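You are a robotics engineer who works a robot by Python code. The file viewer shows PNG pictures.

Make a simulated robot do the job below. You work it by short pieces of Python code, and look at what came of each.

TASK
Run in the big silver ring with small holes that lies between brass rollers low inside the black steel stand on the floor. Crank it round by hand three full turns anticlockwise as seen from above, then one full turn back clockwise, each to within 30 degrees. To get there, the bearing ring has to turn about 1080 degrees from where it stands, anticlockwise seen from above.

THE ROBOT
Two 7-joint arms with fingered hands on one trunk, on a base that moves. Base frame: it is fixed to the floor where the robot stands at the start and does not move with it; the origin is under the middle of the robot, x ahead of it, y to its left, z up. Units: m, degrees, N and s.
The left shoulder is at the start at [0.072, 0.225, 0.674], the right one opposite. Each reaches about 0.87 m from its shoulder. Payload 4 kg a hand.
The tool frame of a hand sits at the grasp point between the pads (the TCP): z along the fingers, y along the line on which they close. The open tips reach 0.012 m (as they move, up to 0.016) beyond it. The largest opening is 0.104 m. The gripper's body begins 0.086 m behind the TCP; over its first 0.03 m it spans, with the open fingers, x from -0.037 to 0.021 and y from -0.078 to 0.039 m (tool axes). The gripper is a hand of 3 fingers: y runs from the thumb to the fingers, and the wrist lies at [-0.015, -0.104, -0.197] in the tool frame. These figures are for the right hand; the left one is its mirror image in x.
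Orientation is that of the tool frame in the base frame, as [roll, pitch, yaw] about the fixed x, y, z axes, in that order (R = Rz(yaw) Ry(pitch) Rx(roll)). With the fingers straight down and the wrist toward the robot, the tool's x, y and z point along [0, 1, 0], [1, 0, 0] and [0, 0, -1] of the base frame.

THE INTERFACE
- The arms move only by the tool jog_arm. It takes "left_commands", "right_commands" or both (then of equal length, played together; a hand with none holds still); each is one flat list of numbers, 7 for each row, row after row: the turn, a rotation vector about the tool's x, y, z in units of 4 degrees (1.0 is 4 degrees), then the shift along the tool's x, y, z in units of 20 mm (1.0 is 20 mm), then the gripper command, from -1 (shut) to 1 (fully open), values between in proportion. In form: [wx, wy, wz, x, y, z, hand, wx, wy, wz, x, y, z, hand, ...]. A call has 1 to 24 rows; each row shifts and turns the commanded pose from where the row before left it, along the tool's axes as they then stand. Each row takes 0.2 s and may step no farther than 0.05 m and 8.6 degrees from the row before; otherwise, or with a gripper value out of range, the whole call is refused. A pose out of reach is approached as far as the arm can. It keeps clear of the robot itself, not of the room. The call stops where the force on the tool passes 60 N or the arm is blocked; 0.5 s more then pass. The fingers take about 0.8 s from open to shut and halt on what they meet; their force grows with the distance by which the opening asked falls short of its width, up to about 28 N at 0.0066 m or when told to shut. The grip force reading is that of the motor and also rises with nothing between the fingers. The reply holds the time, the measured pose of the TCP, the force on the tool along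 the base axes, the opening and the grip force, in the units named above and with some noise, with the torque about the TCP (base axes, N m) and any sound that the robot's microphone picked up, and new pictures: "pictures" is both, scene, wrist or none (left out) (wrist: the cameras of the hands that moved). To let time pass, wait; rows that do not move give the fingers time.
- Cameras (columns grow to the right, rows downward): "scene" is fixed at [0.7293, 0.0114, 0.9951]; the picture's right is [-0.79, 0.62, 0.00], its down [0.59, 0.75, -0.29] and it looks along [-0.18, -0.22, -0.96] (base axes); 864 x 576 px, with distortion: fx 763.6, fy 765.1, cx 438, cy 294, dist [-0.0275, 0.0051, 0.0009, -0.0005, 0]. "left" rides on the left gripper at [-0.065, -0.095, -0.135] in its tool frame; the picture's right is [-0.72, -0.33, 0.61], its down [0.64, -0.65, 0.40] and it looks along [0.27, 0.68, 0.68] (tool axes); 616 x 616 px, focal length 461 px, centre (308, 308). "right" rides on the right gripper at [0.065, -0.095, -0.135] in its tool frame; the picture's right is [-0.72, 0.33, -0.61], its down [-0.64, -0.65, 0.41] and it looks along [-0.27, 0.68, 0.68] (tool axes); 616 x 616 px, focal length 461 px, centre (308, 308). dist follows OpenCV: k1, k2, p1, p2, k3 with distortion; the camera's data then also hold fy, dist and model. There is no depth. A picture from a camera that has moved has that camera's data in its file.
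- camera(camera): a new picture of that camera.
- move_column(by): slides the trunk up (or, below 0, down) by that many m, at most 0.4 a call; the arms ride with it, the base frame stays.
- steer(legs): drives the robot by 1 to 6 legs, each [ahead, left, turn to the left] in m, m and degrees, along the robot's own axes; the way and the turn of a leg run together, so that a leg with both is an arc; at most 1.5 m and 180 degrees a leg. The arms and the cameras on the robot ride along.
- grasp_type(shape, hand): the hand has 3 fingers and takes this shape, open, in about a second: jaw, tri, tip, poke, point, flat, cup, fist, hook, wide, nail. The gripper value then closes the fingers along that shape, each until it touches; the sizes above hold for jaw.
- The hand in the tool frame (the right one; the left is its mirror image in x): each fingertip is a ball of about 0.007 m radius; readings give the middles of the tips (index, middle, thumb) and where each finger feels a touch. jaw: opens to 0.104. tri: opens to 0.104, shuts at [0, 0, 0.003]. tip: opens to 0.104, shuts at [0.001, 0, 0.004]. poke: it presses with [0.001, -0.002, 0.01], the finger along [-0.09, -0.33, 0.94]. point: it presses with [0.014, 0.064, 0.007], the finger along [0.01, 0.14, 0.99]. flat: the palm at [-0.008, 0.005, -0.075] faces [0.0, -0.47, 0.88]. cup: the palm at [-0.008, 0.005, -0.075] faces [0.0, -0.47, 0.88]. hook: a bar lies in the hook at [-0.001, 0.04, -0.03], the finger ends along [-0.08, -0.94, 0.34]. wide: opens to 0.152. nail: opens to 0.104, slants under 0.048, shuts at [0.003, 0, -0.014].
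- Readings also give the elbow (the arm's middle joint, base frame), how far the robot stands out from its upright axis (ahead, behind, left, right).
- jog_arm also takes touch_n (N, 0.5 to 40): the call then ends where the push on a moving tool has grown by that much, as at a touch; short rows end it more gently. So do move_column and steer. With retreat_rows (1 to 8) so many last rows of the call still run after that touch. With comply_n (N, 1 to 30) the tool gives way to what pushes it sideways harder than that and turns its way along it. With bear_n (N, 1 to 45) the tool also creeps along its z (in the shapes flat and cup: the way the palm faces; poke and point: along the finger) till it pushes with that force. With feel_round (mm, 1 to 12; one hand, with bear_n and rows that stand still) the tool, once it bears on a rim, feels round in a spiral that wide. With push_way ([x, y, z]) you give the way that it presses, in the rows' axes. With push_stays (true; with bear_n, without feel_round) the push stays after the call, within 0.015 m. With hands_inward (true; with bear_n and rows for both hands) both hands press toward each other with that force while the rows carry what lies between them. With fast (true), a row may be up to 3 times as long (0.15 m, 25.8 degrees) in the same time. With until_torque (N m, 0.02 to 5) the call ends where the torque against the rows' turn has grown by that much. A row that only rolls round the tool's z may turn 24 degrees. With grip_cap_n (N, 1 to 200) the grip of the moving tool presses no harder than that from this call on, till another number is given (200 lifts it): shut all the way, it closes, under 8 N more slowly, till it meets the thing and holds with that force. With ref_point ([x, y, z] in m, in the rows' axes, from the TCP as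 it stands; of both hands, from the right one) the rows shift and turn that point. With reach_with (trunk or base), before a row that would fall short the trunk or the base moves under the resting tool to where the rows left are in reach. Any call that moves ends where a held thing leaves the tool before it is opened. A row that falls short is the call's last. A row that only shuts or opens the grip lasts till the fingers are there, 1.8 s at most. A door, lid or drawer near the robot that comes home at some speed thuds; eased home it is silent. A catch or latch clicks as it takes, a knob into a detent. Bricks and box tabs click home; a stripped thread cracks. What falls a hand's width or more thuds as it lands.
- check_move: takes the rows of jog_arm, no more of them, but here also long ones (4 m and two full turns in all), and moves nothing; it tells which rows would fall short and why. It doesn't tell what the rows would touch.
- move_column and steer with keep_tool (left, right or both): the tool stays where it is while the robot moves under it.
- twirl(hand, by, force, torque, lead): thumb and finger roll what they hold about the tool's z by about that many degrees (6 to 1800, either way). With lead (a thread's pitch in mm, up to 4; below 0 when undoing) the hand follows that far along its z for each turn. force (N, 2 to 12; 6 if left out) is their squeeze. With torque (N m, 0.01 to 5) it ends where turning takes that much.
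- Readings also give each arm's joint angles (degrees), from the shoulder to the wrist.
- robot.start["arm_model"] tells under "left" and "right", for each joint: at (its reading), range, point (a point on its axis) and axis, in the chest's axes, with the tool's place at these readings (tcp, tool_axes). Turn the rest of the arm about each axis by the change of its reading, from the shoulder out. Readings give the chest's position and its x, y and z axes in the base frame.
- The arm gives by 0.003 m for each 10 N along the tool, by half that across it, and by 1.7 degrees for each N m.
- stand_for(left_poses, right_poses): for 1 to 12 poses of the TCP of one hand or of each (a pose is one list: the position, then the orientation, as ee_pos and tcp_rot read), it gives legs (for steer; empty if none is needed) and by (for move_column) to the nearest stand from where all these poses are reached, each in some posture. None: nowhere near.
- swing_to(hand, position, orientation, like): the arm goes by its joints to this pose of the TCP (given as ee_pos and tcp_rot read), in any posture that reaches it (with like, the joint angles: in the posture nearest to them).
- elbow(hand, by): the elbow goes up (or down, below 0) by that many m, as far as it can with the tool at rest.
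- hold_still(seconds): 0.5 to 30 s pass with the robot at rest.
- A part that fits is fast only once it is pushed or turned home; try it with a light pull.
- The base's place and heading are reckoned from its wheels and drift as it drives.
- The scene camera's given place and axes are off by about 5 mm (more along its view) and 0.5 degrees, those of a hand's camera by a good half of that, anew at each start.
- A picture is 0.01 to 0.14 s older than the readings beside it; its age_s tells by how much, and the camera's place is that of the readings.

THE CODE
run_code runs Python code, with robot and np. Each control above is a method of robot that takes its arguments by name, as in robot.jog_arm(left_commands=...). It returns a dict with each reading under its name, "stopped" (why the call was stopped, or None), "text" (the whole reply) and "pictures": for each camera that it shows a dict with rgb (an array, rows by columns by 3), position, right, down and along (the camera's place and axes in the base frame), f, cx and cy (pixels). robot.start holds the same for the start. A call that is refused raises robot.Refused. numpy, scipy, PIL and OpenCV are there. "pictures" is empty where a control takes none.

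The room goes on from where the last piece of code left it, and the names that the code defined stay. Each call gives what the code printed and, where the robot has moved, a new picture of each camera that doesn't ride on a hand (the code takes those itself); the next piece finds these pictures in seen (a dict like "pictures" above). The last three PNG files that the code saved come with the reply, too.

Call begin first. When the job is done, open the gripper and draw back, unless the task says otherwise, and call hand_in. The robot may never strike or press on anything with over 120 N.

Request:
begin()

```text
The code runs in /workdir/runs/start0.
time: 0.0
left_ee_pos: [0.4239, 0.2004, 0.4093]
left_tcp_rot: [-180.0, -0.1, 90.0]
left_wrist_force: [0.6, 0.6, 0.5]
left_wrist_torque: [0.04, 0.01, 0.01]
left_grip_width: 0.1037
left_finger_force: 0.1
left_shape: jaw
left_fingertips: [[-0.0061, 0.0579, 0.0026], [0.0118, 0.059, 0.0038], [-0.0004, -0.0592, 0.0016]]
left_joint angles: [4.5, 18.0, -7.0, 143.9, 10.9, -108.5, 20.4]
left_elbow: [0.127, 0.3191, 0.3706]
right_ee_pos: [0.5361, -0.2935, 0.3088]
right_tcp_rot: [-179.8, 0.0, 90.1]
right_wrist_force: [0.4, -0.5, -0.3]
right_wrist_torque: [0.01, -0.01, 0.0]
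right_grip_width: 0.1037
right_finger_force: 0.0
right_shape: jaw
right_fingertips: [[0.0058, 0.0579, 0.0032], [-0.0102, 0.0596, 0.0042], [0.0005, -0.0583, 0.0026]]
right_joint angles: [12.4, 55.3, -23.4, 113.4, 33.0, -66.0, 40.0]
right_elbow: [0.1594, -0.4768, 0.4947]
trunk travel left (down, up): [-0.089, 0.851]
robot x, y, heading: [0.0004, -0.0038, -0.1]
stands out: [0.612, 0.342, 0.382, 0.559]
chest position: [0.0009, -0.001, 0.6745]
chest axes: [[1.0, 0.0, -0.0017], [0.0, 1.0, 0.0007], [0.0017, -0.0007, 1.0]]
at 0 s; pictures: scene
```

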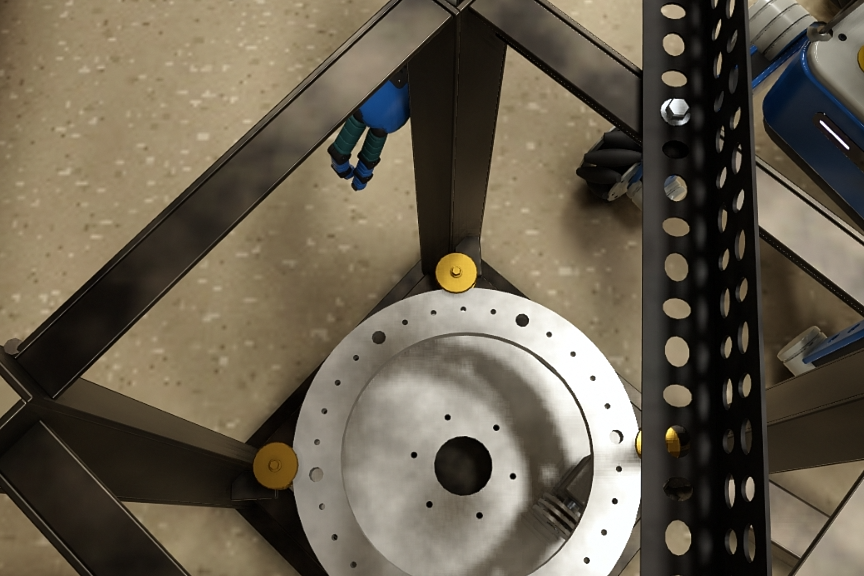

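```python
from PIL import Image
import json
print({k:(v if k not in('pictures','text') else '...') for k,v in robot.start.items()})
for c in ['left','right','scene']:
    r=robot.camera(camera=c)
    p=r['pictures'][c]
    print(c,{k:v for k,v in p.items() if k!='rgb'})
    Image.fromarray(p['rgb']).save(f'{c}0.png')
```

```text
{'stopped': None, 'text': '...', 'time': 0.0, 'left_ee_pos': [0.4239, 0.2004, 0.4093], 'left_tcp_rot': [-180.0, -0.1, 90.0], 'left_wrist_force': [0.6, 0.6, 0.5], 'left_wrist_torque': [0.04, 0.01, 0.01], 'left_grip_width': 0.1037, 'left_finger_force': 0.1, 'left_shape': 'jaw', 'left_fingertips': [[-0.0061, 0.0579, 0.0026], [0.0118, 0.059, 0.0038], [-0.0004, -0.0592, 0.0016]], 'left_joint angles': [4.5, 18.0, -7.0, 143.9, 10.9, -108.5, 20.4], 'left_elbow': [0.127, 0.3191, 0.3706], 'right_ee_pos': [0.5361, -0.2935, 0.3088], 'right_tcp_rot': [-179.8, 0.0, 90.1], 'right_wrist_force': [0.4, -0.5, -0.3], 'right_wrist_torque': [0.01, -0.01, 0.0], 'right_grip_width': 0.1037, 'right_finger_force': 0.0, 'right_shape': 'jaw', 'right_fingertips': [[0.0058, 0.0579, 0.0032], [-0.0102, 0.0596, 0.0042], [0.0005, -0.0583, 0.0026]], 'right_joint angles': [12.4, 55.3, -23.4, 113.4, 33.0, -66.0, 40.0], 'right_elbow': [0.1594, -0.4768, 0.4947], 'trunk travel left (down, up)': [-0.089, 0.851], 'robot x, y, heading': [0.0004, -0.0038, -0.1], 'stands out': [0.612, 0.342, 0.382, 0.559], 'chest position': [0.0009, -0.001, 0.6745], 'chest axes': [[1.0, 0.0, -0.0017], [0.0, 1.0, 0.0007], [0.0017, -0.0007, 1.0]], 'pictures': '...', 'arm_model': {'left': {'at': [4.54, 17.96, -6.99, 143.9, 10.91, -108.54, 20.41], 'range': [[-66.0, 170.0], [-23.0, 147.0], [-147.0, 147.0], [2.0, 144.0], [-164.0, 164.0], [-115.0, 115.0], [-172.0, 172.0]], 'point': [[0.0688, 0.1555, 0.0009], [0.0705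, 0.2254, 0.0009], [0.0782, 0.2549, -0.0901], [0.126, 0.3195, -0.3014], [0.2045, 0.2877, -0.2364], [0.3171, 0.216, -0.0646], [0.3502, 0.216, -0.1085]], 'axis': [[0.0005, -0.9555, -0.2949], [0.9967, -0.0234, 0.0774], [-0.0808, -0.3068, 0.9483], [-0.1197, -0.9416, -0.3148], [-0.5177, 0.3298, -0.7895], [-0.2779, -0.9375, -0.2094], [-0.6026, 0.0004, 0.7981]], 'slides': [False, False, False, False, False, False, False], 'tcp': [0.4217, 0.2008, -0.2617], 'tool_axes': [[-0.0004, 1.0, -0.0007], [1.0, 0.0004, 0.0009], [0.0009, -0.0007, -1.0]]}, 'right': {'at': [12.45, 55.34, -23.42, 113.38, 32.99, -66.0, 39.96], 'range': [[-66.0, 170.0], [-23.0, 147.0], [-147.0, 147.0], [2.0, 144.0], [-164.0, 164.0], [-115.0, 115.0], [-172.0, 172.0]], 'point': [[0.0688, -0.1545, 0.0011], [0.0733, -0.2244, 0.0016], [0.0897, -0.3029, -0.0512], [0.1563, -0.4774, -0.1784], [0.2546, -0.4364, -0.1851], [0.4295, -0.3086, -0.1637], [0.4627, -0.3087, -0.2076]], 'axis': [[-0.0005, -0.9551, 0.2962], [-0.9761, -0.0638, -0.2075], [0.1705, -0.8174, -0.5502], [0.2645, -0.4999, 0.8247], [0.8036, 0.587, 0.0981], [0.5122, -0.7661, 0.3883], [0.6038, -0.0004, -0.7972]], 'slides': [False, False, False, False, False, False, False], 'tcp': [0.5344, -0.2937, -0.3607], 'tool_axes': [[-0.0003, 1.0, -0.0008], [1.0, 0.0003, 0.0024], [0.0024, -0.0008, -1.0]]}}}
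left {'position': array([0.3298, 0.1351, 0.5441]), 'right': array([-0.3284, -0.7175, -0.6143]), 'down': array([-0.6535,  0.6422, -0.4008]), 'along': array([ 0.682 ,  0.2698, -0.6798]), 'f': 461.2, 'cx': 308.0, 'cy': 308.0, 'age_s': 0.017}
right {'position': array([ 0.4405, -0.2283,  0.4452]), 'right': array([ 0.3257, -0.7199,  0.613 ]), 'down': array([-0.6529, -0.6401, -0.405 ]), 'along': array([ 0.6839, -0.2683, -0.6785]), 'f': 461.2, 'cx': 308.0, 'cy': 308.0, 'age_s': 0.031}
scene {'position': array([0.7293, 0.0114, 0.9951]), 'right': array([-0.7871,  0.6168,  0.    ]), 'down': array([ 0.5911,  0.7544, -0.2853]), 'along': array([-0.176 , -0.2246, -0.9584]), 'f': 763.6, 'cx': 438.0, 'cy': 294.0, 'fy': 765.1, 'dist': array([-0.0275,  0.0051,  0.0009, -0.0005,  0.    ]), 'model': 'radial', 'age_s': 0.055}
at 0 s; pictures: left0.png, right0.png, scene0.png
```

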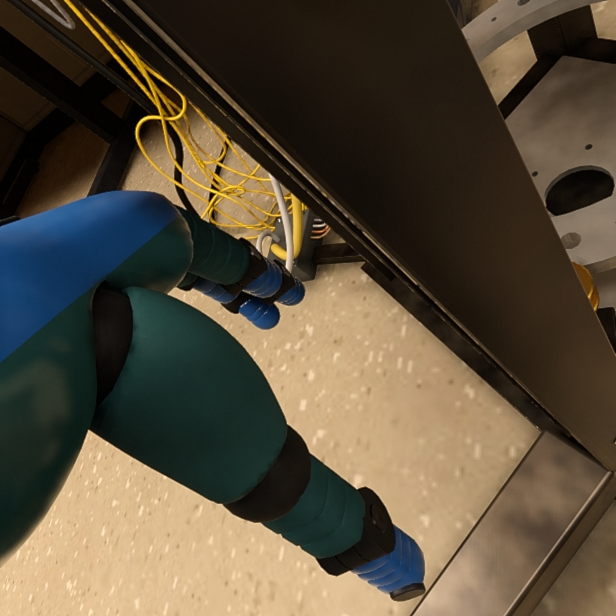

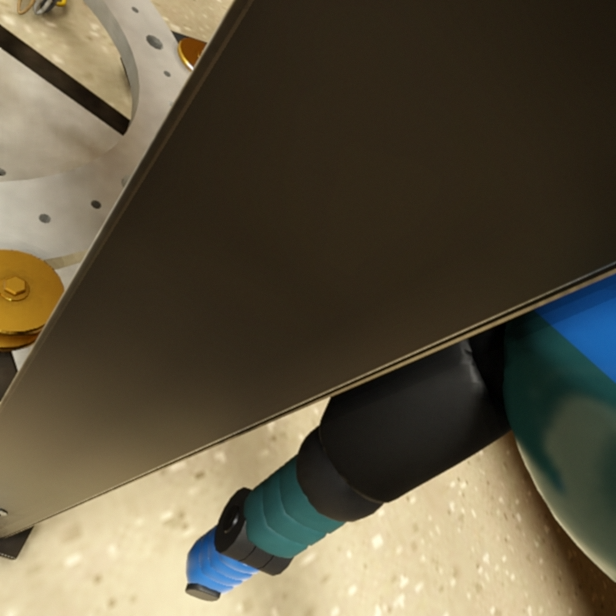

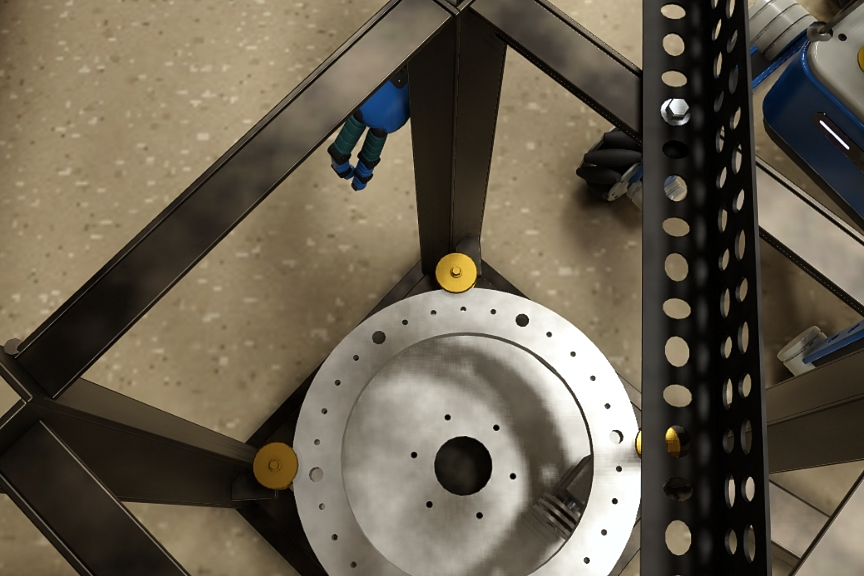

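```python
import cv2
P0={c:robot.camera(camera=c)['pictures'][c] for c in ['left','right','scene']}
def ray(p,u,v):
    if 'dist' in p:
        K=np.array([[p['f'],0,p['cx']],[0,p.get('fy',p['f']),p['cy']],[0,0,1.]])
        xy=cv2.undistortPoints(np.array([[[u,v]]],float),K,np.array(p['dist'],float))[0,0]
    else:
        xy=np.array([(u-p['cx'])/p['f'],(v-p['cy'])/p['f']])
    d=np.array(p['along'])+xy[0]*np.array(p['right'])+xy[1]*np.array(p['down'])
    return np.array(p['position']),d/np.linalg.norm(d)
def proj(p,X):
    X=np.atleast_2d(X)-np.array(p['position'])
    c=np.stack([X@p['right'],X@p['down'],X@p['along']],1)
    if 'dist' in p:
        K=np.array([[p['f'],0,p['cx']],[0,p.get('fy',p['f']),p['cy']],[0,0,1.]])
        return cv2.projectPoints(c,np.zeros(3),np.zeros(3),K,np.array(p['dist'],float))[0][:,0]
    return np.stack([p['cx']+p['f']*c[:,0]/c[:,2],p['cy']+p['f']*c[:,1]/c[:,2]],1)
def tri(obs):
    A=np.zeros((3,3));b=np.zeros(3);R=[ray(*o) for o in obs]
    for o,d in R:
        M=np.eye(3)-np.outer(d,d);A+=M;b+=M@o
    X=np.linalg.solve(A,b)
    return X,[np.linalg.norm(np.cross(X-o,d)) for o,d in R]
def onz(p,u,v,z):
    o,d=ray(p,u,v);return o+d*(z-o[2])/d[2]
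np.set_printoptions(precision=4,suppress=True)
print(tri([(P0['scene'],456,272),(P0['right'],14,285)]))
print(tri([(P0['scene'],378,337),(P0['right'],45,218)]))
print(tri([(P0['scene'],316,474),(P0['right'],154,42)]))
print(tri([(P0['scene'],463,466),(P0['left'],581,191)]))
print(tri([(P0['scene'],616,437),(P0['left'],571,240)]))
def crop(p,box,s,name):
    im=Image.fromarray(p['rgb'] if isinstance(p,dict) else p).crop(box);im=im.resize((int(im.width*s),int(im.height*s)),Image.LANCZOS);im.save(name)
crop(P0['scene'],(220,220,720,576),2.5,'a.png')
g=(255*(P0['scene']['rgb']/255.)**0.5).astype(np.uint8)
crop(g,(0,0,864,576),1.6,'b.png')
```

```text
(array([ 0.5544, -0.1792,  0.2112]), [np.float64(0.0006819035414511139), np.float64(0.0006819035414512363)])
(array([ 0.6462, -0.1662,  0.1577]), [np.float64(0.02442636423494246), np.float64(0.02442636423494236)])
(array([ 0.798 , -0.1007,  0.2014]), [np.float64(0.0005915310849000186), np.float64(0.0005915310849000576)])
(array([ 0.6651, -0.0238,  0.0626]), [np.float64(0.003841198940920372), np.float64(0.0038411989409204593)])
(array([0.5348, 0.0565, 0.2086]), [np.float64(0.0023433655351218557), np.float64(0.0023433655351218358)])
at 0 s; pictures: a.png, b.png
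```

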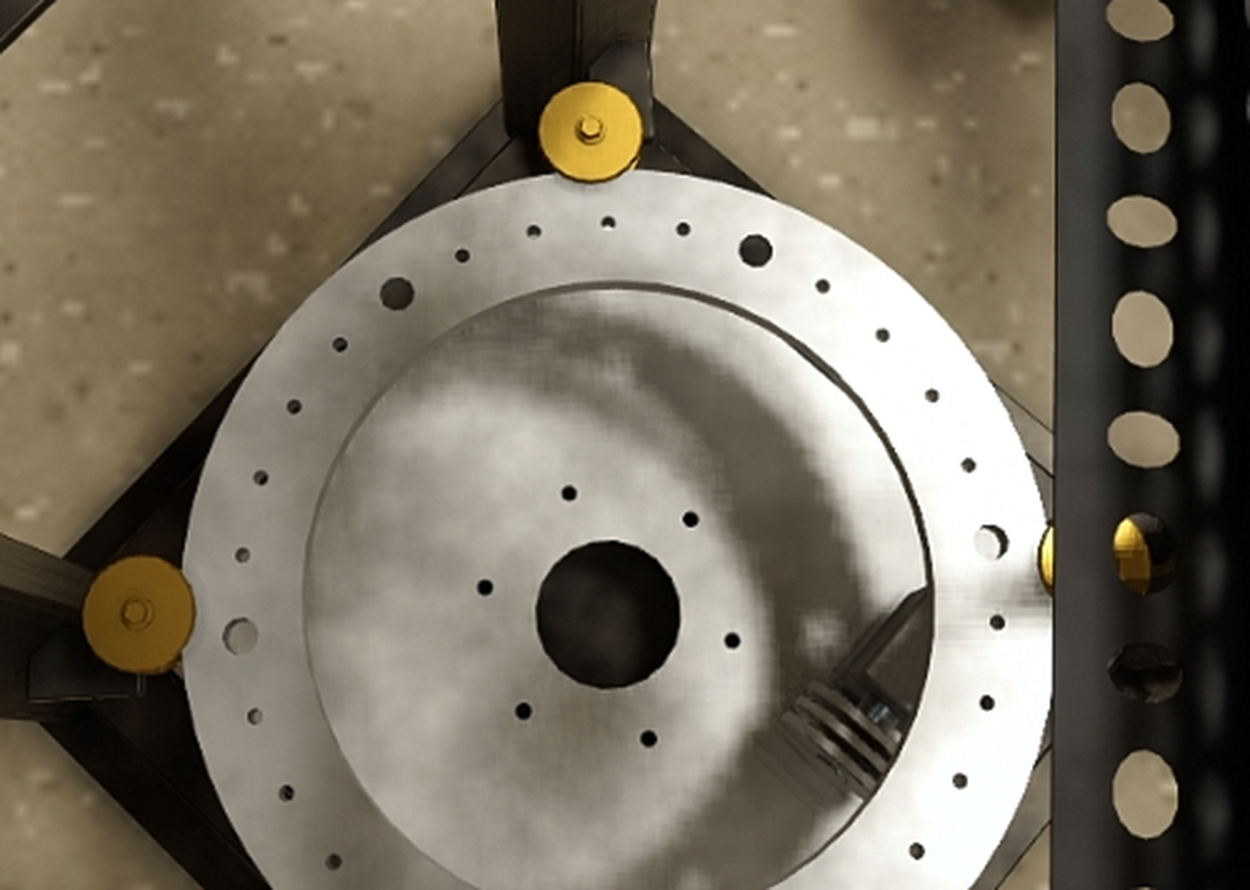

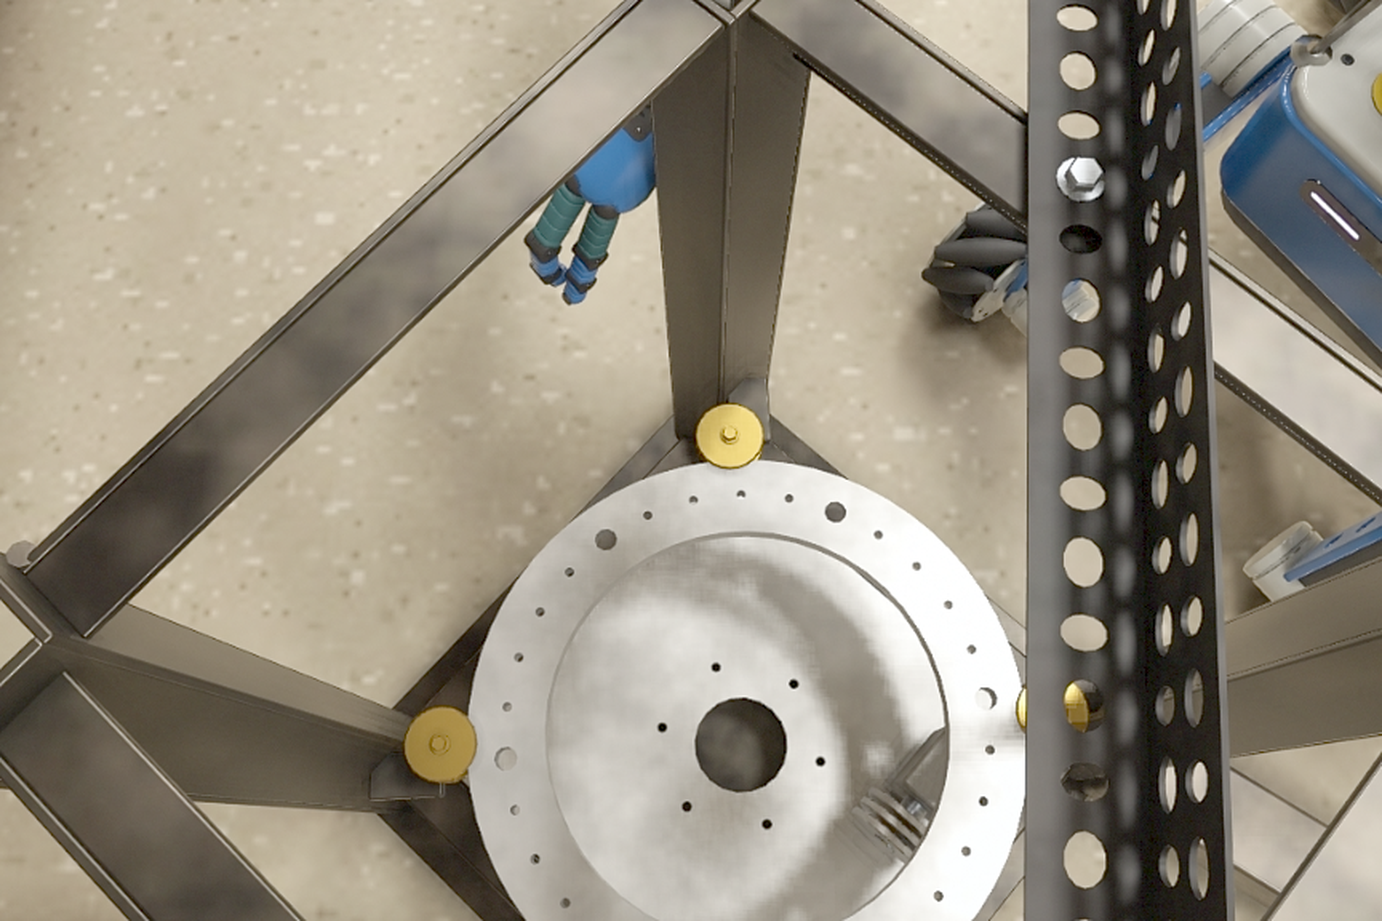

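```python
import time
def az(p,u,v):
    o,d=ray(p,u,v);return o[:2],np.degrees(np.arctan2(d[1],d[0])),np.degrees(np.arcsin(d[2]))
S=P0['scene']
for n,pts in dict(Aleft=[(409,70),(420,260)],Amid=[(458,20),(452,240)],Aright=[(506,48),(481,235)],Btop=[(82,378),(250,446)],Bmid=[(50,404),(250,462)],Bbot=[(122,502),(230,506)],Dtop=[(770,387),(862,350)],Dmid=[(770,424),(862,398)],Dbot=[(770,472),(862,460)]).items():
    print(n,[az(S,*q)[1:] for q in pts])
for n,pts in dict(l=[(238,0),(5,400)],r=[(614,265),(5,540)]).items():
    print('R',n,[az(P0['right'],*q)[1:] for q in pts])
for n,pts in dict(l=[(125,5),(540,415)],r=[(448,3),(614,345)]).items():
    print('L',n,[az(P0['left'],*q)[1:] for q in pts])
for q in [(456,272),(275,465),(378,337),(522,320),(616,437),(316,474)]:
    print(q,onz(S,*q,0.203))
g=lambda p:(255*(p['rgb']/255.)**0.5).astype(np.uint8)
crop(g(P0['left']),(0,0,616,616),1.7,'a.png');crop(g(P0['right']),(0,0,616,616),1.7,'b.png')
```

```text
Aleft [(np.float64(-124.24170783382051), np.float64(-56.99470291860704)), (np.float64(-123.970830009093), np.float64(-70.8295331966448))]
Amid [(np.float64(-130.4773229212961), np.float64(-53.611275103013924)), (np.float64(-131.05659216030222), np.float64(-69.35618743021399))]
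Aright [(np.float64(-136.63353641934737), np.float64(-55.230245934730085)), (np.float64(-136.99433094066146), np.float64(-68.774519832181))]
Btop [(np.float64(-59.06832978729704), np.float64(-63.11147423595851)), (np.float64(-59.0722271501839), np.float64(-75.41293819093123))]
Bmid [(np.float64(-54.110735361977405), np.float64(-61.97737313889828)), (np.float64(-54.889062900568796), np.float64(-75.83614635879297))]
Bbot [(np.float64(-41.322840282960236), np.float64(-68.09644316270811)), (np.float64(-42.07034821662442), np.float64(-75.21570404774722))]
Dtop [(np.float64(162.97070517755535), np.float64(-64.73986815303735)), (np.float64(162.89738727737807), np.float64(-58.50411100492642))]
Dmid [(np.float64(157.46390033250444), np.float64(-65.7291379950512)), (np.float64(157.29985138951957), np.float64(-59.7693839572799))]
Dbot [(np.float64(149.86669266619725), np.float64(-66.67653771660098)), (np.float64(149.60833537211477), np.float64(-60.999782186131924))]
R l [(np.float64(14.077372464523185), np.float64(-24.41902832248173)), (np.float64(12.768029417754352), np.float64(-73.31489892749514))]
R r [(np.float64(-35.53483440688566), np.float64(-11.210397020836622)), (np.float64(-39.66770585102269), np.float64(-81.85923955955668))]
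L l [(np.float64(6.094998945708177), np.float64(-7.875744255428449)), (np.float64(9.003731667356597), np.float64(-71.13028500243821))]
L r [(np.float64(-20.172270898068415), np.float64(-29.08641276322545)), (np.float64(-20.598668083126153), np.float64(-68.55296650313736))]
(456, 272) [ 0.5529 -0.1818  0.203 ]
(275, 465) [ 0.8259 -0.134   0.203 ]
(378, 337) [ 0.6635 -0.1761  0.203 ]
(522, 320) [ 0.5309 -0.0958  0.203 ]
(616, 437) [0.5342 0.059  0.203 ]
(316, 474) [ 0.7982 -0.101   0.203 ]
at 0 s; pictures: a.png, b.png
```

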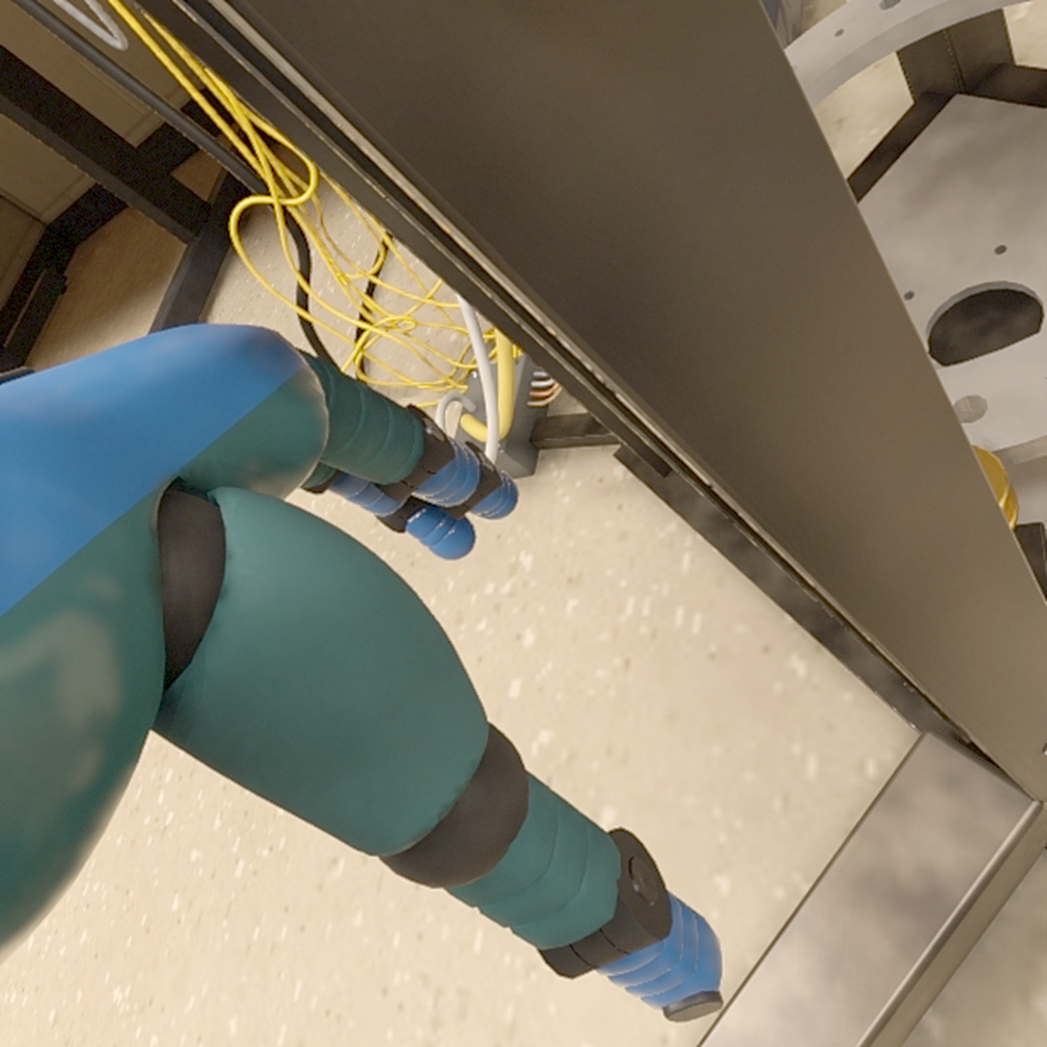

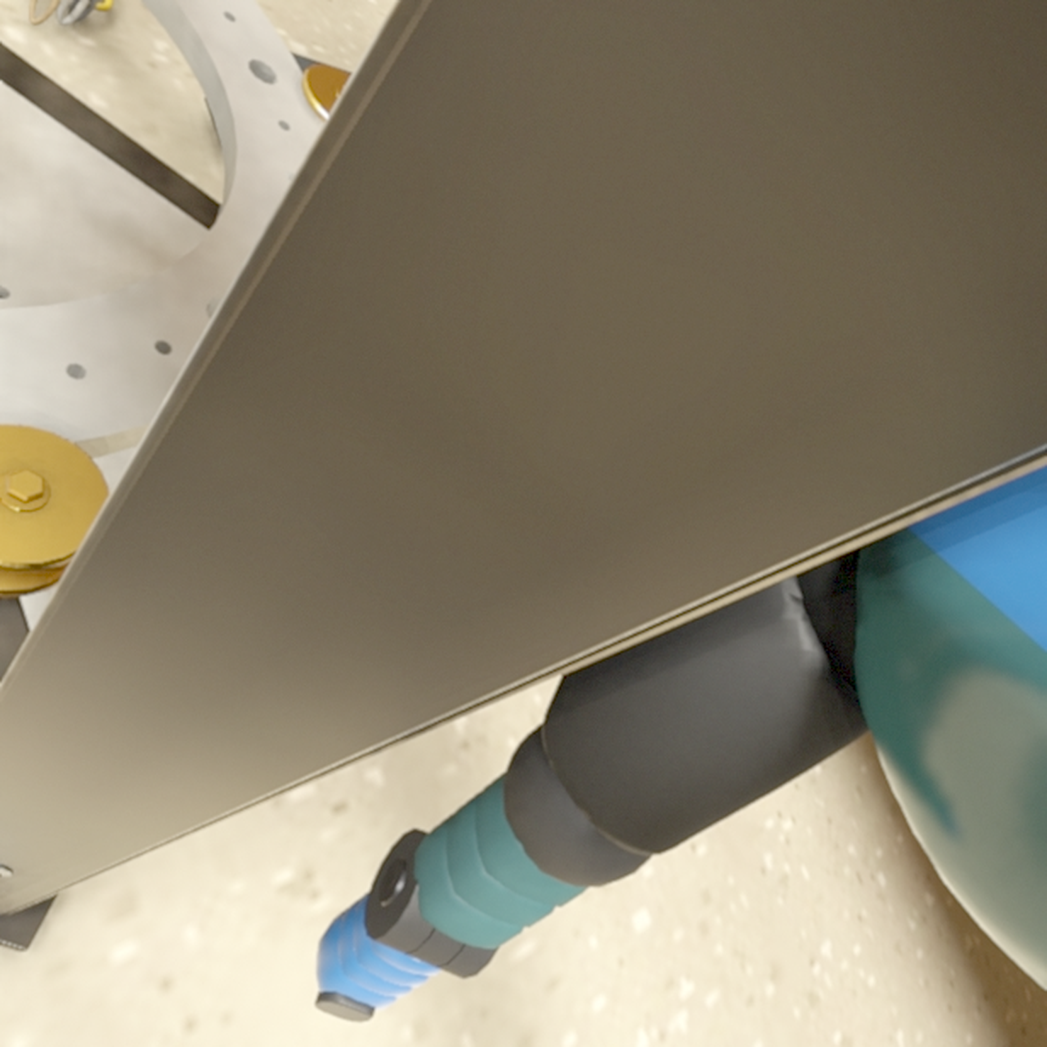

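```python
from scipy.spatial.transform import Rotation as Rot, Slerp
last=dict(robot.start)
def upd(r):
    global last
    last.update({k:v for k,v in r.items()});return r
def pose(h='right',r=None):
    r=r or last
    return np.array(r[h+'_ee_pos']),Rot.from_euler('xyz',r[h+'_tcp_rot'],degrees=True).as_matrix()
def rows_for(p,R,way,g,step=0.02,rstep=5):
    rows=[]
    for p1,R1 in way:
        p1=np.array(p1,float);rv=Rot.from_matrix(R.T@R1).as_rotvec()
        n=max(1,int(np.ceil(max(np.linalg.norm(p1-p)/step,np.degrees(np.linalg.norm(rv))/rstep)-1e-6)))
        dp=(p1-p)/n;dR=Rot.from_rotvec(rv/n).as_matrix()
        for i in range(n):
            rows.append(list(np.degrees(rv/n)/4)+list(R.T@dp/0.02)+[g]);R=R@dR
        p=p1;R=R1
    return rows
def flat(rows): return [float(x) for r in rows for x in r]
def show(r,h='right'):
    print('t',r['time'],'stop',r['stopped'],r[h+'_ee_pos'],r[h+'_tcp_rot'],'F',r[h+'_wrist_force'],'elb',r[h+'_elbow'],'J',r[h+'_joint angles'])
def go(way,h='right',g=1,step=0.02,rstep=5,quiet=False,**kw):
    p,R=pose(h);rows=rows_for(p,R,way,g,step,rstep)
    for i in range(0,len(rows),24):
        r=upd(robot.jog_arm(**{h+'_commands':flat(rows[i:i+24])},**kw))
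        if r['stopped']:break
    if not quiet:show(r,h)
    return r
def chk(way,h='right',g=1):
    p,R=pose(h);rows=rows_for(p,R,way,g,10,170)
    print(robot.check_move(**{h+'_commands':flat(rows)})['text'])
def cam(c,name=None):
    p=robot.camera(camera=c)['pictures'][c]
    if name:Image.fromarray(p['rgb']).save(name)
    return p
Rd=np.array([[0,1,0],[1,0,0],[0,0,-1.]]).T
def ori(yaw,tilt=0,side=0):
    return Rot.from_euler('z',yaw,degrees=True).as_matrix()@Rot.from_euler('x',side,degrees=True).as_matrix()@Rot.from_euler('y',-tilt,degrees=True).as_matrix()@Rd
print(ori(0,20))
chk([([0.53,-0.32,0.309],Rd),([0.37,-0.33,0.33],Rd),([0.37,-0.1,0.36],Rd)])
r=go([([0.528,-0.32,0.309],Rd)],touch_n=8)
print(r['text'])
```

```text
[[ 0.      0.9397  0.342 ]
 [ 1.      0.      0.    ]
 [ 0.      0.342  -0.9397]]
right hand would fall short: row 3 (row 3: joint 4 at its end (1 is at the shoulder); short by 0.171 m and 0.0 degrees; the last pose is in reach with the trunk moved by 0.05 m; with reach_with the robot looks for a place from which the rows are in reach)
right fingertips at the last pose, as now bent (base frame): [[0.427, -0.094, 0.359], [0.428, -0.111, 0.358], [0.31, -0.1, 0.359]]
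t 2.3 stop None [0.5269, -0.3209, 0.3095] [-179.8, -0.1, 90.1] F [0.7, 0.3, 0.6] elb [0.1408, -0.4892, 0.5056] J [9.1, 58.7, -20.7, 113.5, 36.1, -63.0, 38.0]
time: 2.3
left_ee_pos: [0.4241, 0.2005, 0.4091]
left_tcp_rot: [-179.9, -0.2, 90.0]
left_wrist_force: [-0.1, -0.4, -0.3]
left_wrist_torque: [-0.04, 0.01, -0.01]
left_grip_width: 0.1037
left_finger_force: 0.0
left_shape: jaw
left_fingertips: [[-0.0061, 0.0579, 0.0026], [0.0118, 0.059, 0.0038], [-0.0004, -0.0592, 0.0016]]
left_joint angles: [4.6, 18.0, -7.0, 143.8, 10.9, -108.6, 20.4]
left_elbow: [0.127, 0.3191, 0.3706]
right_ee_pos: [0.5269, -0.3209, 0.3095]
right_tcp_rot: [-179.8, -0.1, 90.1]
right_wrist_force: [0.7, 0.3, 0.6]
right_wrist_torque: [0.03, -0.03, 0.01]
right_grip_width: 0.1037
right_finger_force: 0.0
right_shape: jaw
right_fingertips: [[0.0058, 0.0579, 0.0032], [-0.0102, 0.0596, 0.0042], [0.0005, -0.0583, 0.0026]]
right_joint angles: [9.1, 58.7, -20.7, 113.5, 36.1, -63.0, 38.0]
right_elbow: [0.1408, -0.4892, 0.5056]
right joints allow a turn about the tool's z of: [70.0, -200.0]
trunk travel left (down, up): [-0.089, 0.851]
robot x, y, heading: [0.0004, -0.0038, -0.1]
stands out: [0.603, 0.342, 0.382, 0.572]
chest position: [0.0008, -0.001, 0.6745]
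chest axes: [[1.0, 0.0, -0.0017], [0.0, 1.0, 0.0008], [0.0017, -0.0008, 1.0]]
at 2 s; pictures: scene
```

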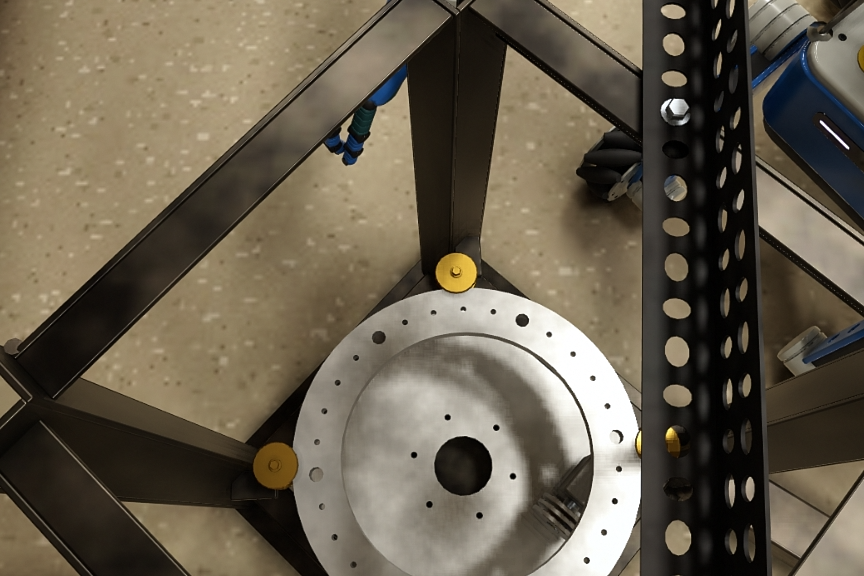

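```python
r=upd(robot.grasp_type(shape='poke',hand='right'));show(r);print(r['right_fingertips'],r['right_grip_width'])
chk([([0.40,-0.33,0.31],Rd),([0.40,-0.2,0.31],Rd),([0.40,-0.1,0.31],Rd)])
r=go([([0.40,-0.33,0.31],Rd)],touch_n=8)
print(r['right_fingertips'],r['right_grip_width'])
p1=cam('right','a.png')
```

```text
t 3.9 stop None [0.5266, -0.3203, 0.3088] [179.8, 0.0, 90.2] F [-0.4, 1.0, -0.5] elb [0.1402, -0.492, 0.5077] J [9.0, 58.6, -20.7, 113.6, 35.8, -62.6, 38.0]
[[0.001, 0.0052, 0.0045], [-0.009, -0.0022, -0.0449], [0.0117, 0.0004, -0.0358]] 0.0
every row is in reach
right fingertips at the last pose, as now bent (base frame): [[0.406, -0.098, 0.308], [0.398, -0.108, 0.357], [0.402, -0.087, 0.348]]
t 9.6 stop None [0.4, -0.3294, 0.3102] [179.7, 0.0, 89.8] F [0.8, -0.4, -0.1] elb [0.0273, -0.5181, 0.549] J [-18.3, 67.3, -9.1, 133.4, 30.1, -57.6, 46.2]
[[0.0028, 0.0005, 0.0031], [-0.0095, -0.0046, -0.0468], [0.005, -0.0037, -0.0412]] 0.0
at 10 s; pictures: scene, a.png
```

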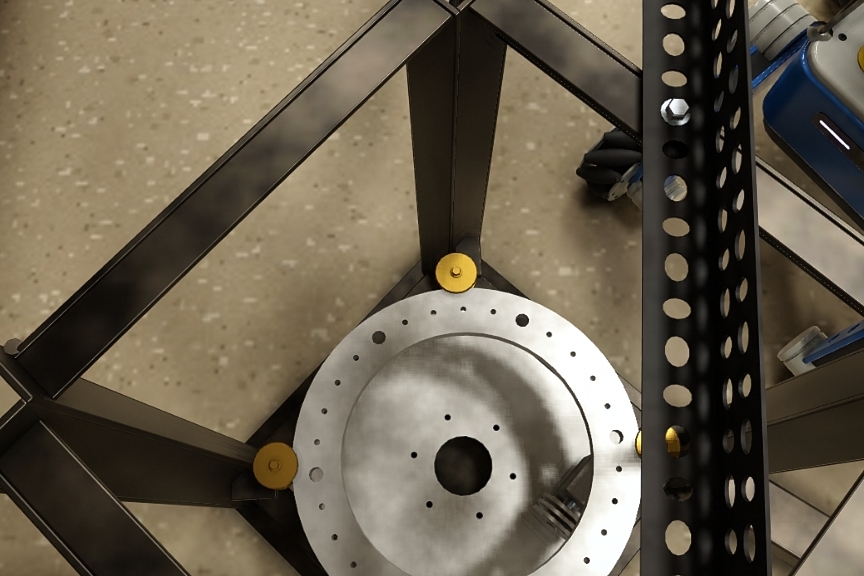

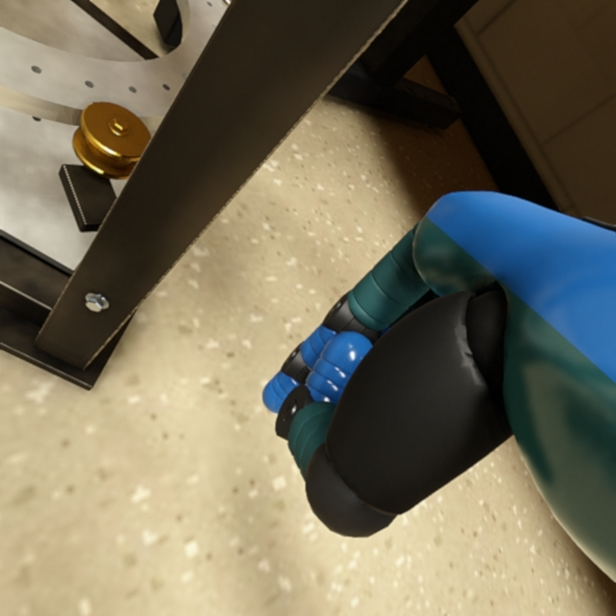

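```python
r=go([([0.40,-0.2,0.31],Rd)],touch_n=8)
p2=cam('right','a.png')
r=go([([0.42,-0.11,0.31],ori(15,15))],touch_n=8)
print(r['right_fingertips'],r['right_grip_width'])
p3=cam('right','b.png')
```

```text
t 15.9 stop None [0.401, -0.2001, 0.3105] [-179.7, -0.1, 89.8] F [-0.5, -0.3, 0.9] elb [0.0928, -0.4562, 0.4548] J [-0.3, 49.1, -29.9, 138.9, 12.9, -81.6, 52.5]
t 20.1 stop None [0.4201, -0.1087, 0.3098] [165.1, 0.0, 105.0] F [-0.6, 0.0, -0.2] elb [0.0986, -0.424, 0.4214] J [1.2, 42.3, -41.8, 136.6, -4.7, -66.3, 47.5]
[[0.0028, 0.0005, 0.0031], [-0.0095, -0.0046, -0.0468], [0.005, -0.0037, -0.0412]] 0.0
at 20 s; pictures: scene, a.png, b.png
```

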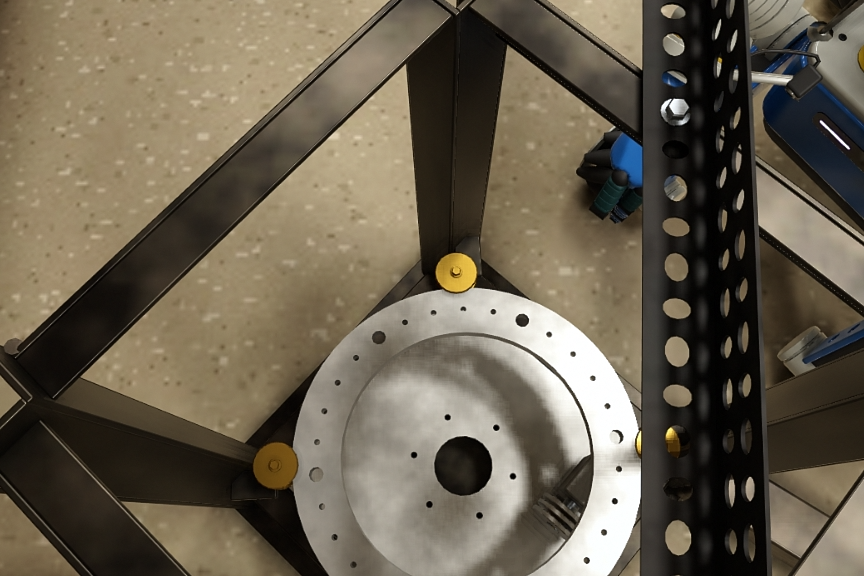

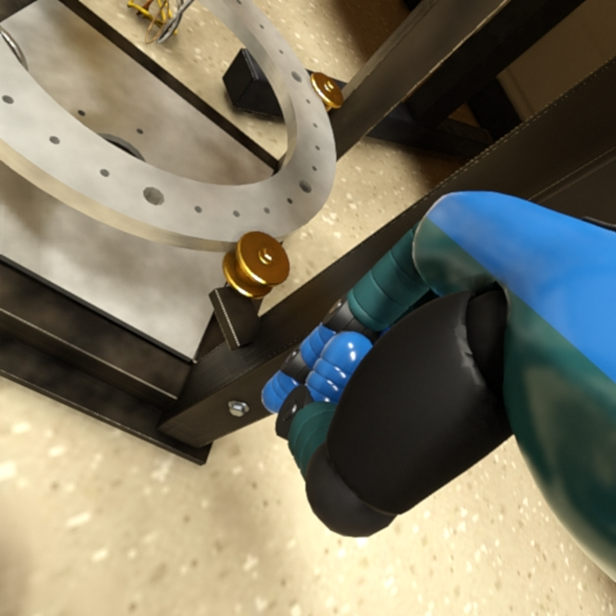

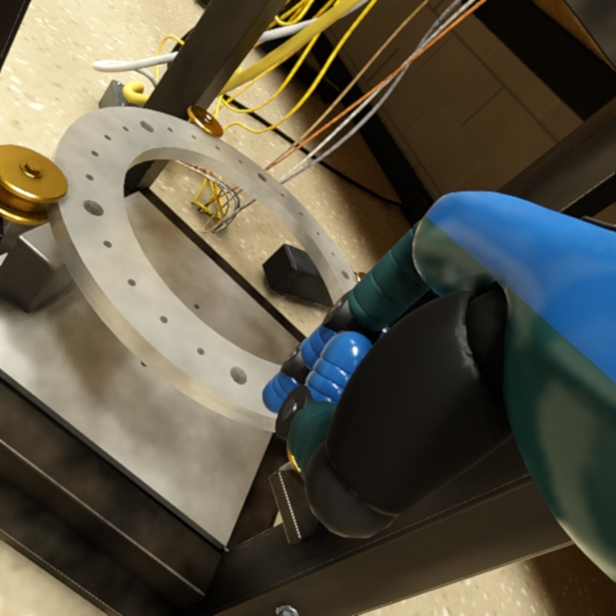

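```python
from scipy.optimize import least_squares
# index k: azimuth a0+12k ; k=0 big hole near the left front roller
obsS={0:(616.3,436.8),1:(607.3,406),2:(593,378),3:(573,354),4:(549,334.3),5:(522.3,320),6:(493.3,311.5),7:(463.3,309),8:(433.5,312.5),9:(405,322.3),10:(378.7,337.3),11:(356,357.7),12:(337.6,382.7),13:(324.5,411),14:(317,442),15:(316,474.3),16:(322,506.5),17:(334.6,537),18:(353.6,564.7),-1:(619,469),-2:(614.8,501),-3:(604,532.3),-4:(586.8,560.5)}
obs3={0:(93,207.5),1:(107.5,244),2:(131.5,282.5),3:(163.5,319.5),4:(200.5,351.5),5:(238.5,375.5),-1:(89.5,177.5),-2:(94.5,153.5),-3:(106.5,137),-4:(125,128),-5:(147,126.5),-10:(263,176.5),-15:(346,275)}
obs2={1:(8,99.5),2:(54.5,139.5),3:(105,173),4:None,5:(153.5,196)}
obs2={2:(8,99.5),3:(54.5,139.5),4:(105,173),5:(153.5,196),6:(198.5,209.5),7:(236,213.5),8:(267,210.5),9:(290,201),10:(306,186.5),15:(296,76.5)}
def holes(x,ks):
    a=np.radians(x[4]+12*np.array(ks));return np.stack([x[0]+x[3]*np.cos(a),x[1]+x[3]*np.sin(a),np.full(len(a),x[2])],1)
def res(x,sets): return np.concatenate([(proj(p,holes(x,list(o)))-np.array(list(o.values()))).ravel() for p,o in sets])
x0=[0.666,-0.02,0.203,0.156,149]
for nm,sets in dict(hand=[(p2,obs2),(p3,obs3)],all=[(p2,obs2),(p3,obs3),(S,obsS)]).items():
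    f=least_squares(res,x0,args=(sets,));print(nm,f.x,np.sqrt(np.mean(f.fun**2)))
xh=least_squares(res,x0,args=([(p2,obs2),(p3,obs3)],)).x
f=least_squares(lambda y:res([y[0],y[1],y[2],xh[3],y[3]],[(S,obsS)]),[.666,-.02,.2,149]);print(f.x,np.sqrt(np.mean(f.fun**2)))
for q in [(55,165),(100,305),(215,395)]:
    print(np.linalg.norm(onz(p3,*q,xh[2])[:2]-xh[:2]))
crop(p3,(0,80,400,480),2.5,'a.png')
```

```text
hand [  0.6506  -0.0253   0.2125   0.1473 148.7892] 0.5772955831754297
all [  0.6661  -0.0216   0.203    0.1536 148.7599] 1.2129905298271824
[  0.6689  -0.0193   0.24   148.9018] 0.12217004799879624
0.16975994136208175
0.17793017479843862
0.1712180899275372
at 20 s; pictures: a.png
```

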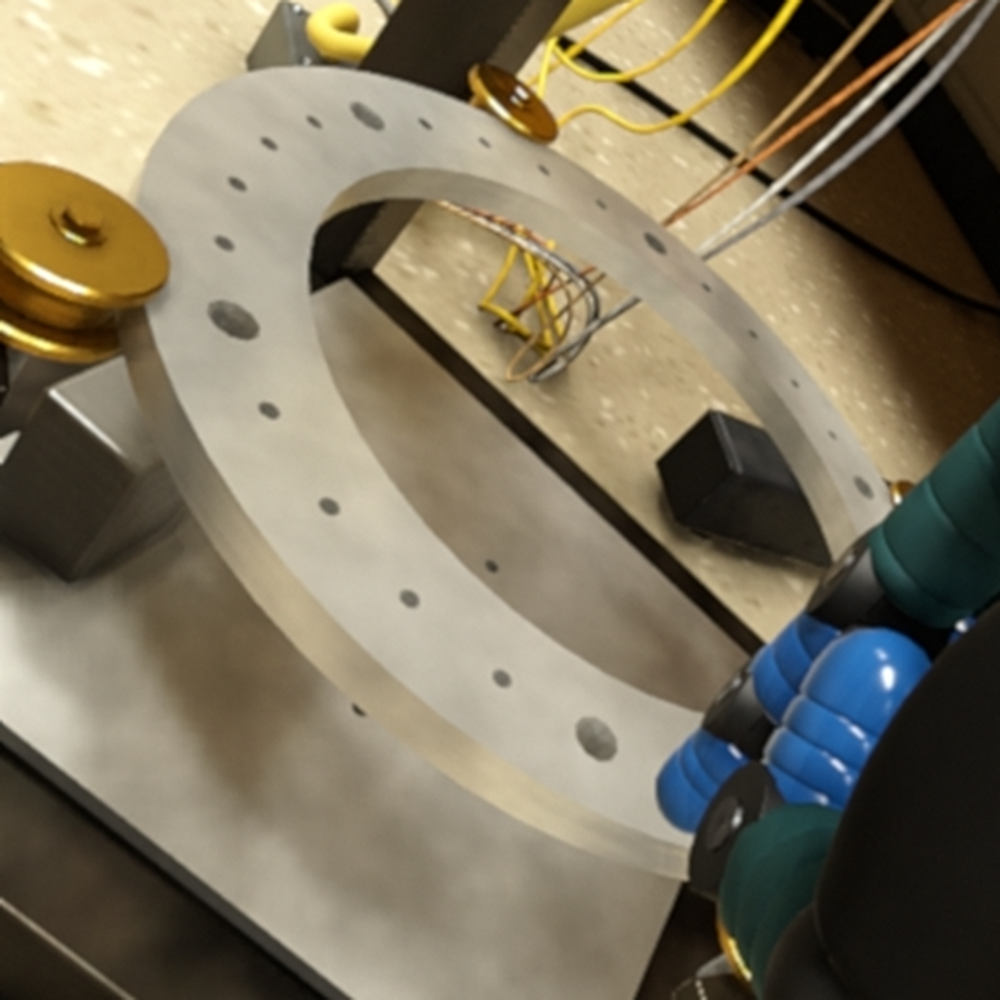

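```python
def pert(p,e):
    q=dict(p);M=np.array([p['right'],p['down'],p['along']]).T
    q['position']=np.array(p['position'])+M@e[:3];M2=M@Rot.from_rotvec(np.radians(e[3:])).as_matrix()
    q['right'],q['down'],q['along']=M2.T;return q
obsR0={7:(45,218),8:(96,204.5),15:(154,42),14:(167,74),16:(135,10)}
obs1={6:(36.5,69.5),7:(89,84),8:(132,88.5),9:(166,87)}
obsL0={0:(571,240)}
x1=[0.666,-0.0216,0.203,0.1536,148.8]
for p,o in [(P0['right'],obsR0),(p1,obs1),(P0['left'],obsL0)]:
    print(res(x1,[(p,o)]))
```

```text
[-66.4072   5.6619 -49.7121  13.6884   1.514   -0.5142   1.0118  -0.7454
   0.9427  -1.1867]
[1.4453 1.8379 1.7478 1.8998 1.9215 2.6701 1.2908 1.6646]
[-3.1564  6.6372]
at 20 s; pictures: none, as the robot has not moved
```

```python
obsR0={8:(45,218),9:(96,204.5),15:(154,42),14:(167,74),16:(135,10)}
def bres(v):
    x=v[:5];es=v[5:11];er=v[11:17];el=v[17:23]
    r=[res(x,[(pert(S,es),obsS)])/0.3]
    r.append(res(x,[(pert(p,er),o) for p,o in [(P0['right'],obsR0),(p1,obs1),(p2,obs2),(p3,obs3)]])/1.2)
    r.append(res(x,[(pert(P0['left'],el),obsL0)])/1.2)
    r+= [es/np.array([.004,.004,.008,.4,.4,.4]),er/np.array([.002,.002,.003,.25,.25,.25]),el/np.array([.002,.002,.003,.25,.25,.25])]
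    return np.concatenate(r)
f=least_squares(bres,np.r_[x1,np.zeros(18)]);print(f.x,np.sqrt(np.mean(f.fun**2)))
print(np.sqrt(np.diag(np.linalg.inv(f.jac.T@f.jac)))[:5])
XR=f.x[:5].copy();ES=f.x[5:11].copy();ER=f.x[11:17].copy()
Sc=pert(S,ES)
for q in [(467,288),(293,462),(343,462),(467,332),(594,462)]:
    print(np.linalg.norm(onz(Sc,*q,XR[2])[:2]-XR[:2]))
for q in [(456,272),(275,465)]:
    d=onz(Sc,*q,XR[2]+0.005)[:2]-XR[:2];print(np.linalg.norm(d),np.degrees(np.arctan2(d[1],d[0])))
def unwrap(p,r0=0.125,r1=0.183,nr=59,na=1440):
    a=np.radians(np.arange(na)*360/na);rr=np.linspace(r0,r1,nr)
    A,RR=np.meshgrid(a,rr)
    X=np.stack([XR[0]+RR*np.cos(A),XR[1]+RR*np.sin(A),np.full(A.shape,XR[2])],-1).reshape(-1,3)
    uv=proj(Sc,X).reshape(nr,na,2).astype(np.float32)
    return cv2.remap(p['rgb'],uv[...,0],uv[...,1],cv2.INTER_LINEAR)
U0=unwrap(S);Image.fromarray(np.vstack([U0[:,:720],U0[:,720:]])).resize((1440,236)).save('a.png')
```

```text
[  0.666   -0.0218   0.2079   0.1526 148.5863   0.0013  -0.0012   0.0049
  -0.0595  -0.0411   0.3296   0.0017  -0.0025  -0.0006   0.0371   0.0321
   0.2669  -0.0013   0.0007   0.0019  -0.0811  -0.1716   0.021 ] 0.6167730855931007
[0.0013 0.0016 0.0017 0.0003 0.1201]
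0.176042540871014
0.17550354383352418
0.12519527197533858
0.12766237871792657
0.12754218554892946
0.19268327688381262 -125.33789998327846
0.1925506405214879 -35.4882649666705
at 20 s; pictures: a.png
```

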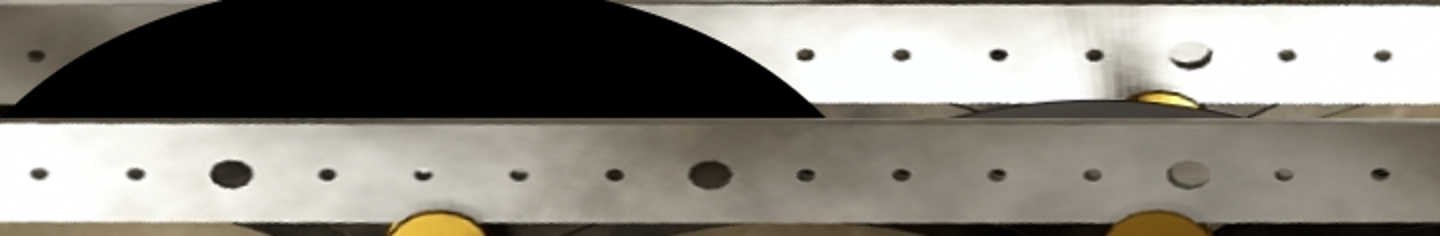

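```python
C=XR[:2];ZT=XR[2];RH=XR[3]
TIP=np.array([0.0028,0.0005,0.0031])
FN=np.radians(189.6);nrm=np.array([np.cos(FN),np.sin(FN)]);lat=np.array([-nrm[1],nrm[0]])
def postdist(X):
    d=np.abs((X[:,:2]-C)@nrm);l=np.abs((X[:,:2]-C)@lat)
    return np.hypot(np.maximum(np.abs(d-0.1875)-0.026,0),np.maximum(np.abs(l-0.1875)-0.026,0))
def tpose(a,h,yaw,tilt=12,r=None):
    r=r or RH;R=ori(yaw,tilt)
    c=np.array([C[0]+r*np.cos(np.radians(a)),C[1]+r*np.sin(np.radians(a)),ZT+0.007+h])
    return c-R@TIP,R
import itertools
def clear(p,R,elb):
    box=np.array(list(itertools.product([-0.028,0.023],[-0.055,0,0.041],[-0.129,-0.06,-0.01]))+list(itertools.product([-0.037,0.021],[-0.078,0.039],[-0.086,-0.116])))
    w=p+R@np.array([-0.015,-0.104,-0.197]);c=p+R@np.array([0.065,-0.095,-0.135])
    fa=np.linspace(w,elb,12)
    return np.round([postdist(p+box@R.T).min(),postdist(c[None])[0]-0.025,postdist(fa).min()-0.055],3)
for a in [150,160,170,190,210,220,230]:
    print(a,[ (y,clear(*tpose(a,0,y),np.array([0.17,-0.42,0.38]))) for y in (0,10,20,30)])
def phase(p,dbg=False):
    U=unwrap(p).astype(np.float32).mean(2);L=np.log(U+8)
    gx=cv2.Sobel(L,cv2.CV_32F,1,0);gy=cv2.Sobel(L,cv2.CV_32F,0,1)
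    G=np.minimum(np.hypot(gx/0.666,gy),0.9)
    a=np.arange(1440)/4.;m=((a>250)&(a<359))|((a>100)&(a<132))
    rr=np.linspace(0.125,0.183,59)[:,None]
    sc=[]
    for ph in np.arange(0,60,0.25):
        db=(a-ph+30)%60-30;ds=(a-ph+6)%12-6
        Db=np.hypot(np.radians(db)[None]*RH,rr-RH);Ds=np.hypot(np.radians(ds)[None]*RH,rr-RH)
        Tb=np.exp(-((Db-0.0068)/0.0012)**2)*m;Ts=np.exp(-((Ds-0.0025)/0.0012)**2)*m*(np.abs(db)>6)
        sc.append((G*Tb).sum()/Tb.sum()+(G*Ts).sum()/Ts.sum())
    sc=np.array(sc);i=sc.argmax();oth=sc[np.abs((np.arange(240)-i+120)%240-120)>24].max()
    return i/4.,round(float(sc[i]),2),round(float(oth),2)
t=time.time();print(phase(S),phase(seen['scene']),time.time()-t)
```

```text
150 [(0, array([ 0.029, -0.011,  0.021])), (10, array([0.044, 0.002, 0.041])), (20, array([0.051, 0.018, 0.061])), (30, array([0.056, 0.038, 0.08 ]))]
160 [(0, array([0.053, 0.005, 0.047])), (10, array([0.066, 0.024, 0.067])), (20, array([0.07 , 0.044, 0.087])), (30, array([0.071, 0.065, 0.096]))]
170 [(0, array([0.077, 0.024, 0.073])), (10, array([0.09 , 0.047, 0.094])), (20, array([0.092, 0.069, 0.108])), (30, array([0.089, 0.091, 0.089]))]
190 [(0, array([0.12 , 0.07 , 0.116])), (10, array([0.123, 0.094, 0.102])), (20, array([0.107, 0.117, 0.083])), (30, array([0.09 , 0.14 , 0.061]))]
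210 [(0, array([0.071, 0.114, 0.079])), (10, array([0.072, 0.137, 0.061])), (20, array([0.054, 0.135, 0.039])), (30, array([0.037, 0.115, 0.016]))]
220 [(0, array([0.056, 0.135, 0.055])), (10, array([0.046, 0.126, 0.035])), (20, array([0.028, 0.108, 0.015])), (30, array([ 0.012,  0.089, -0.005]))]
230 [(0, array([0.039, 0.12 , 0.029])), (10, array([0.022, 0.101, 0.009])), (20, array([ 0.005,  0.082, -0.01 ])), (30, array([ 0.   ,  0.062, -0.024]))]
(np.float64(28.5), 1.62, 0.82) (np.float64(28.5), 1.61, 0.82) 2.26005482673645
at 20 s; pictures: none, as the robot has not moved
```

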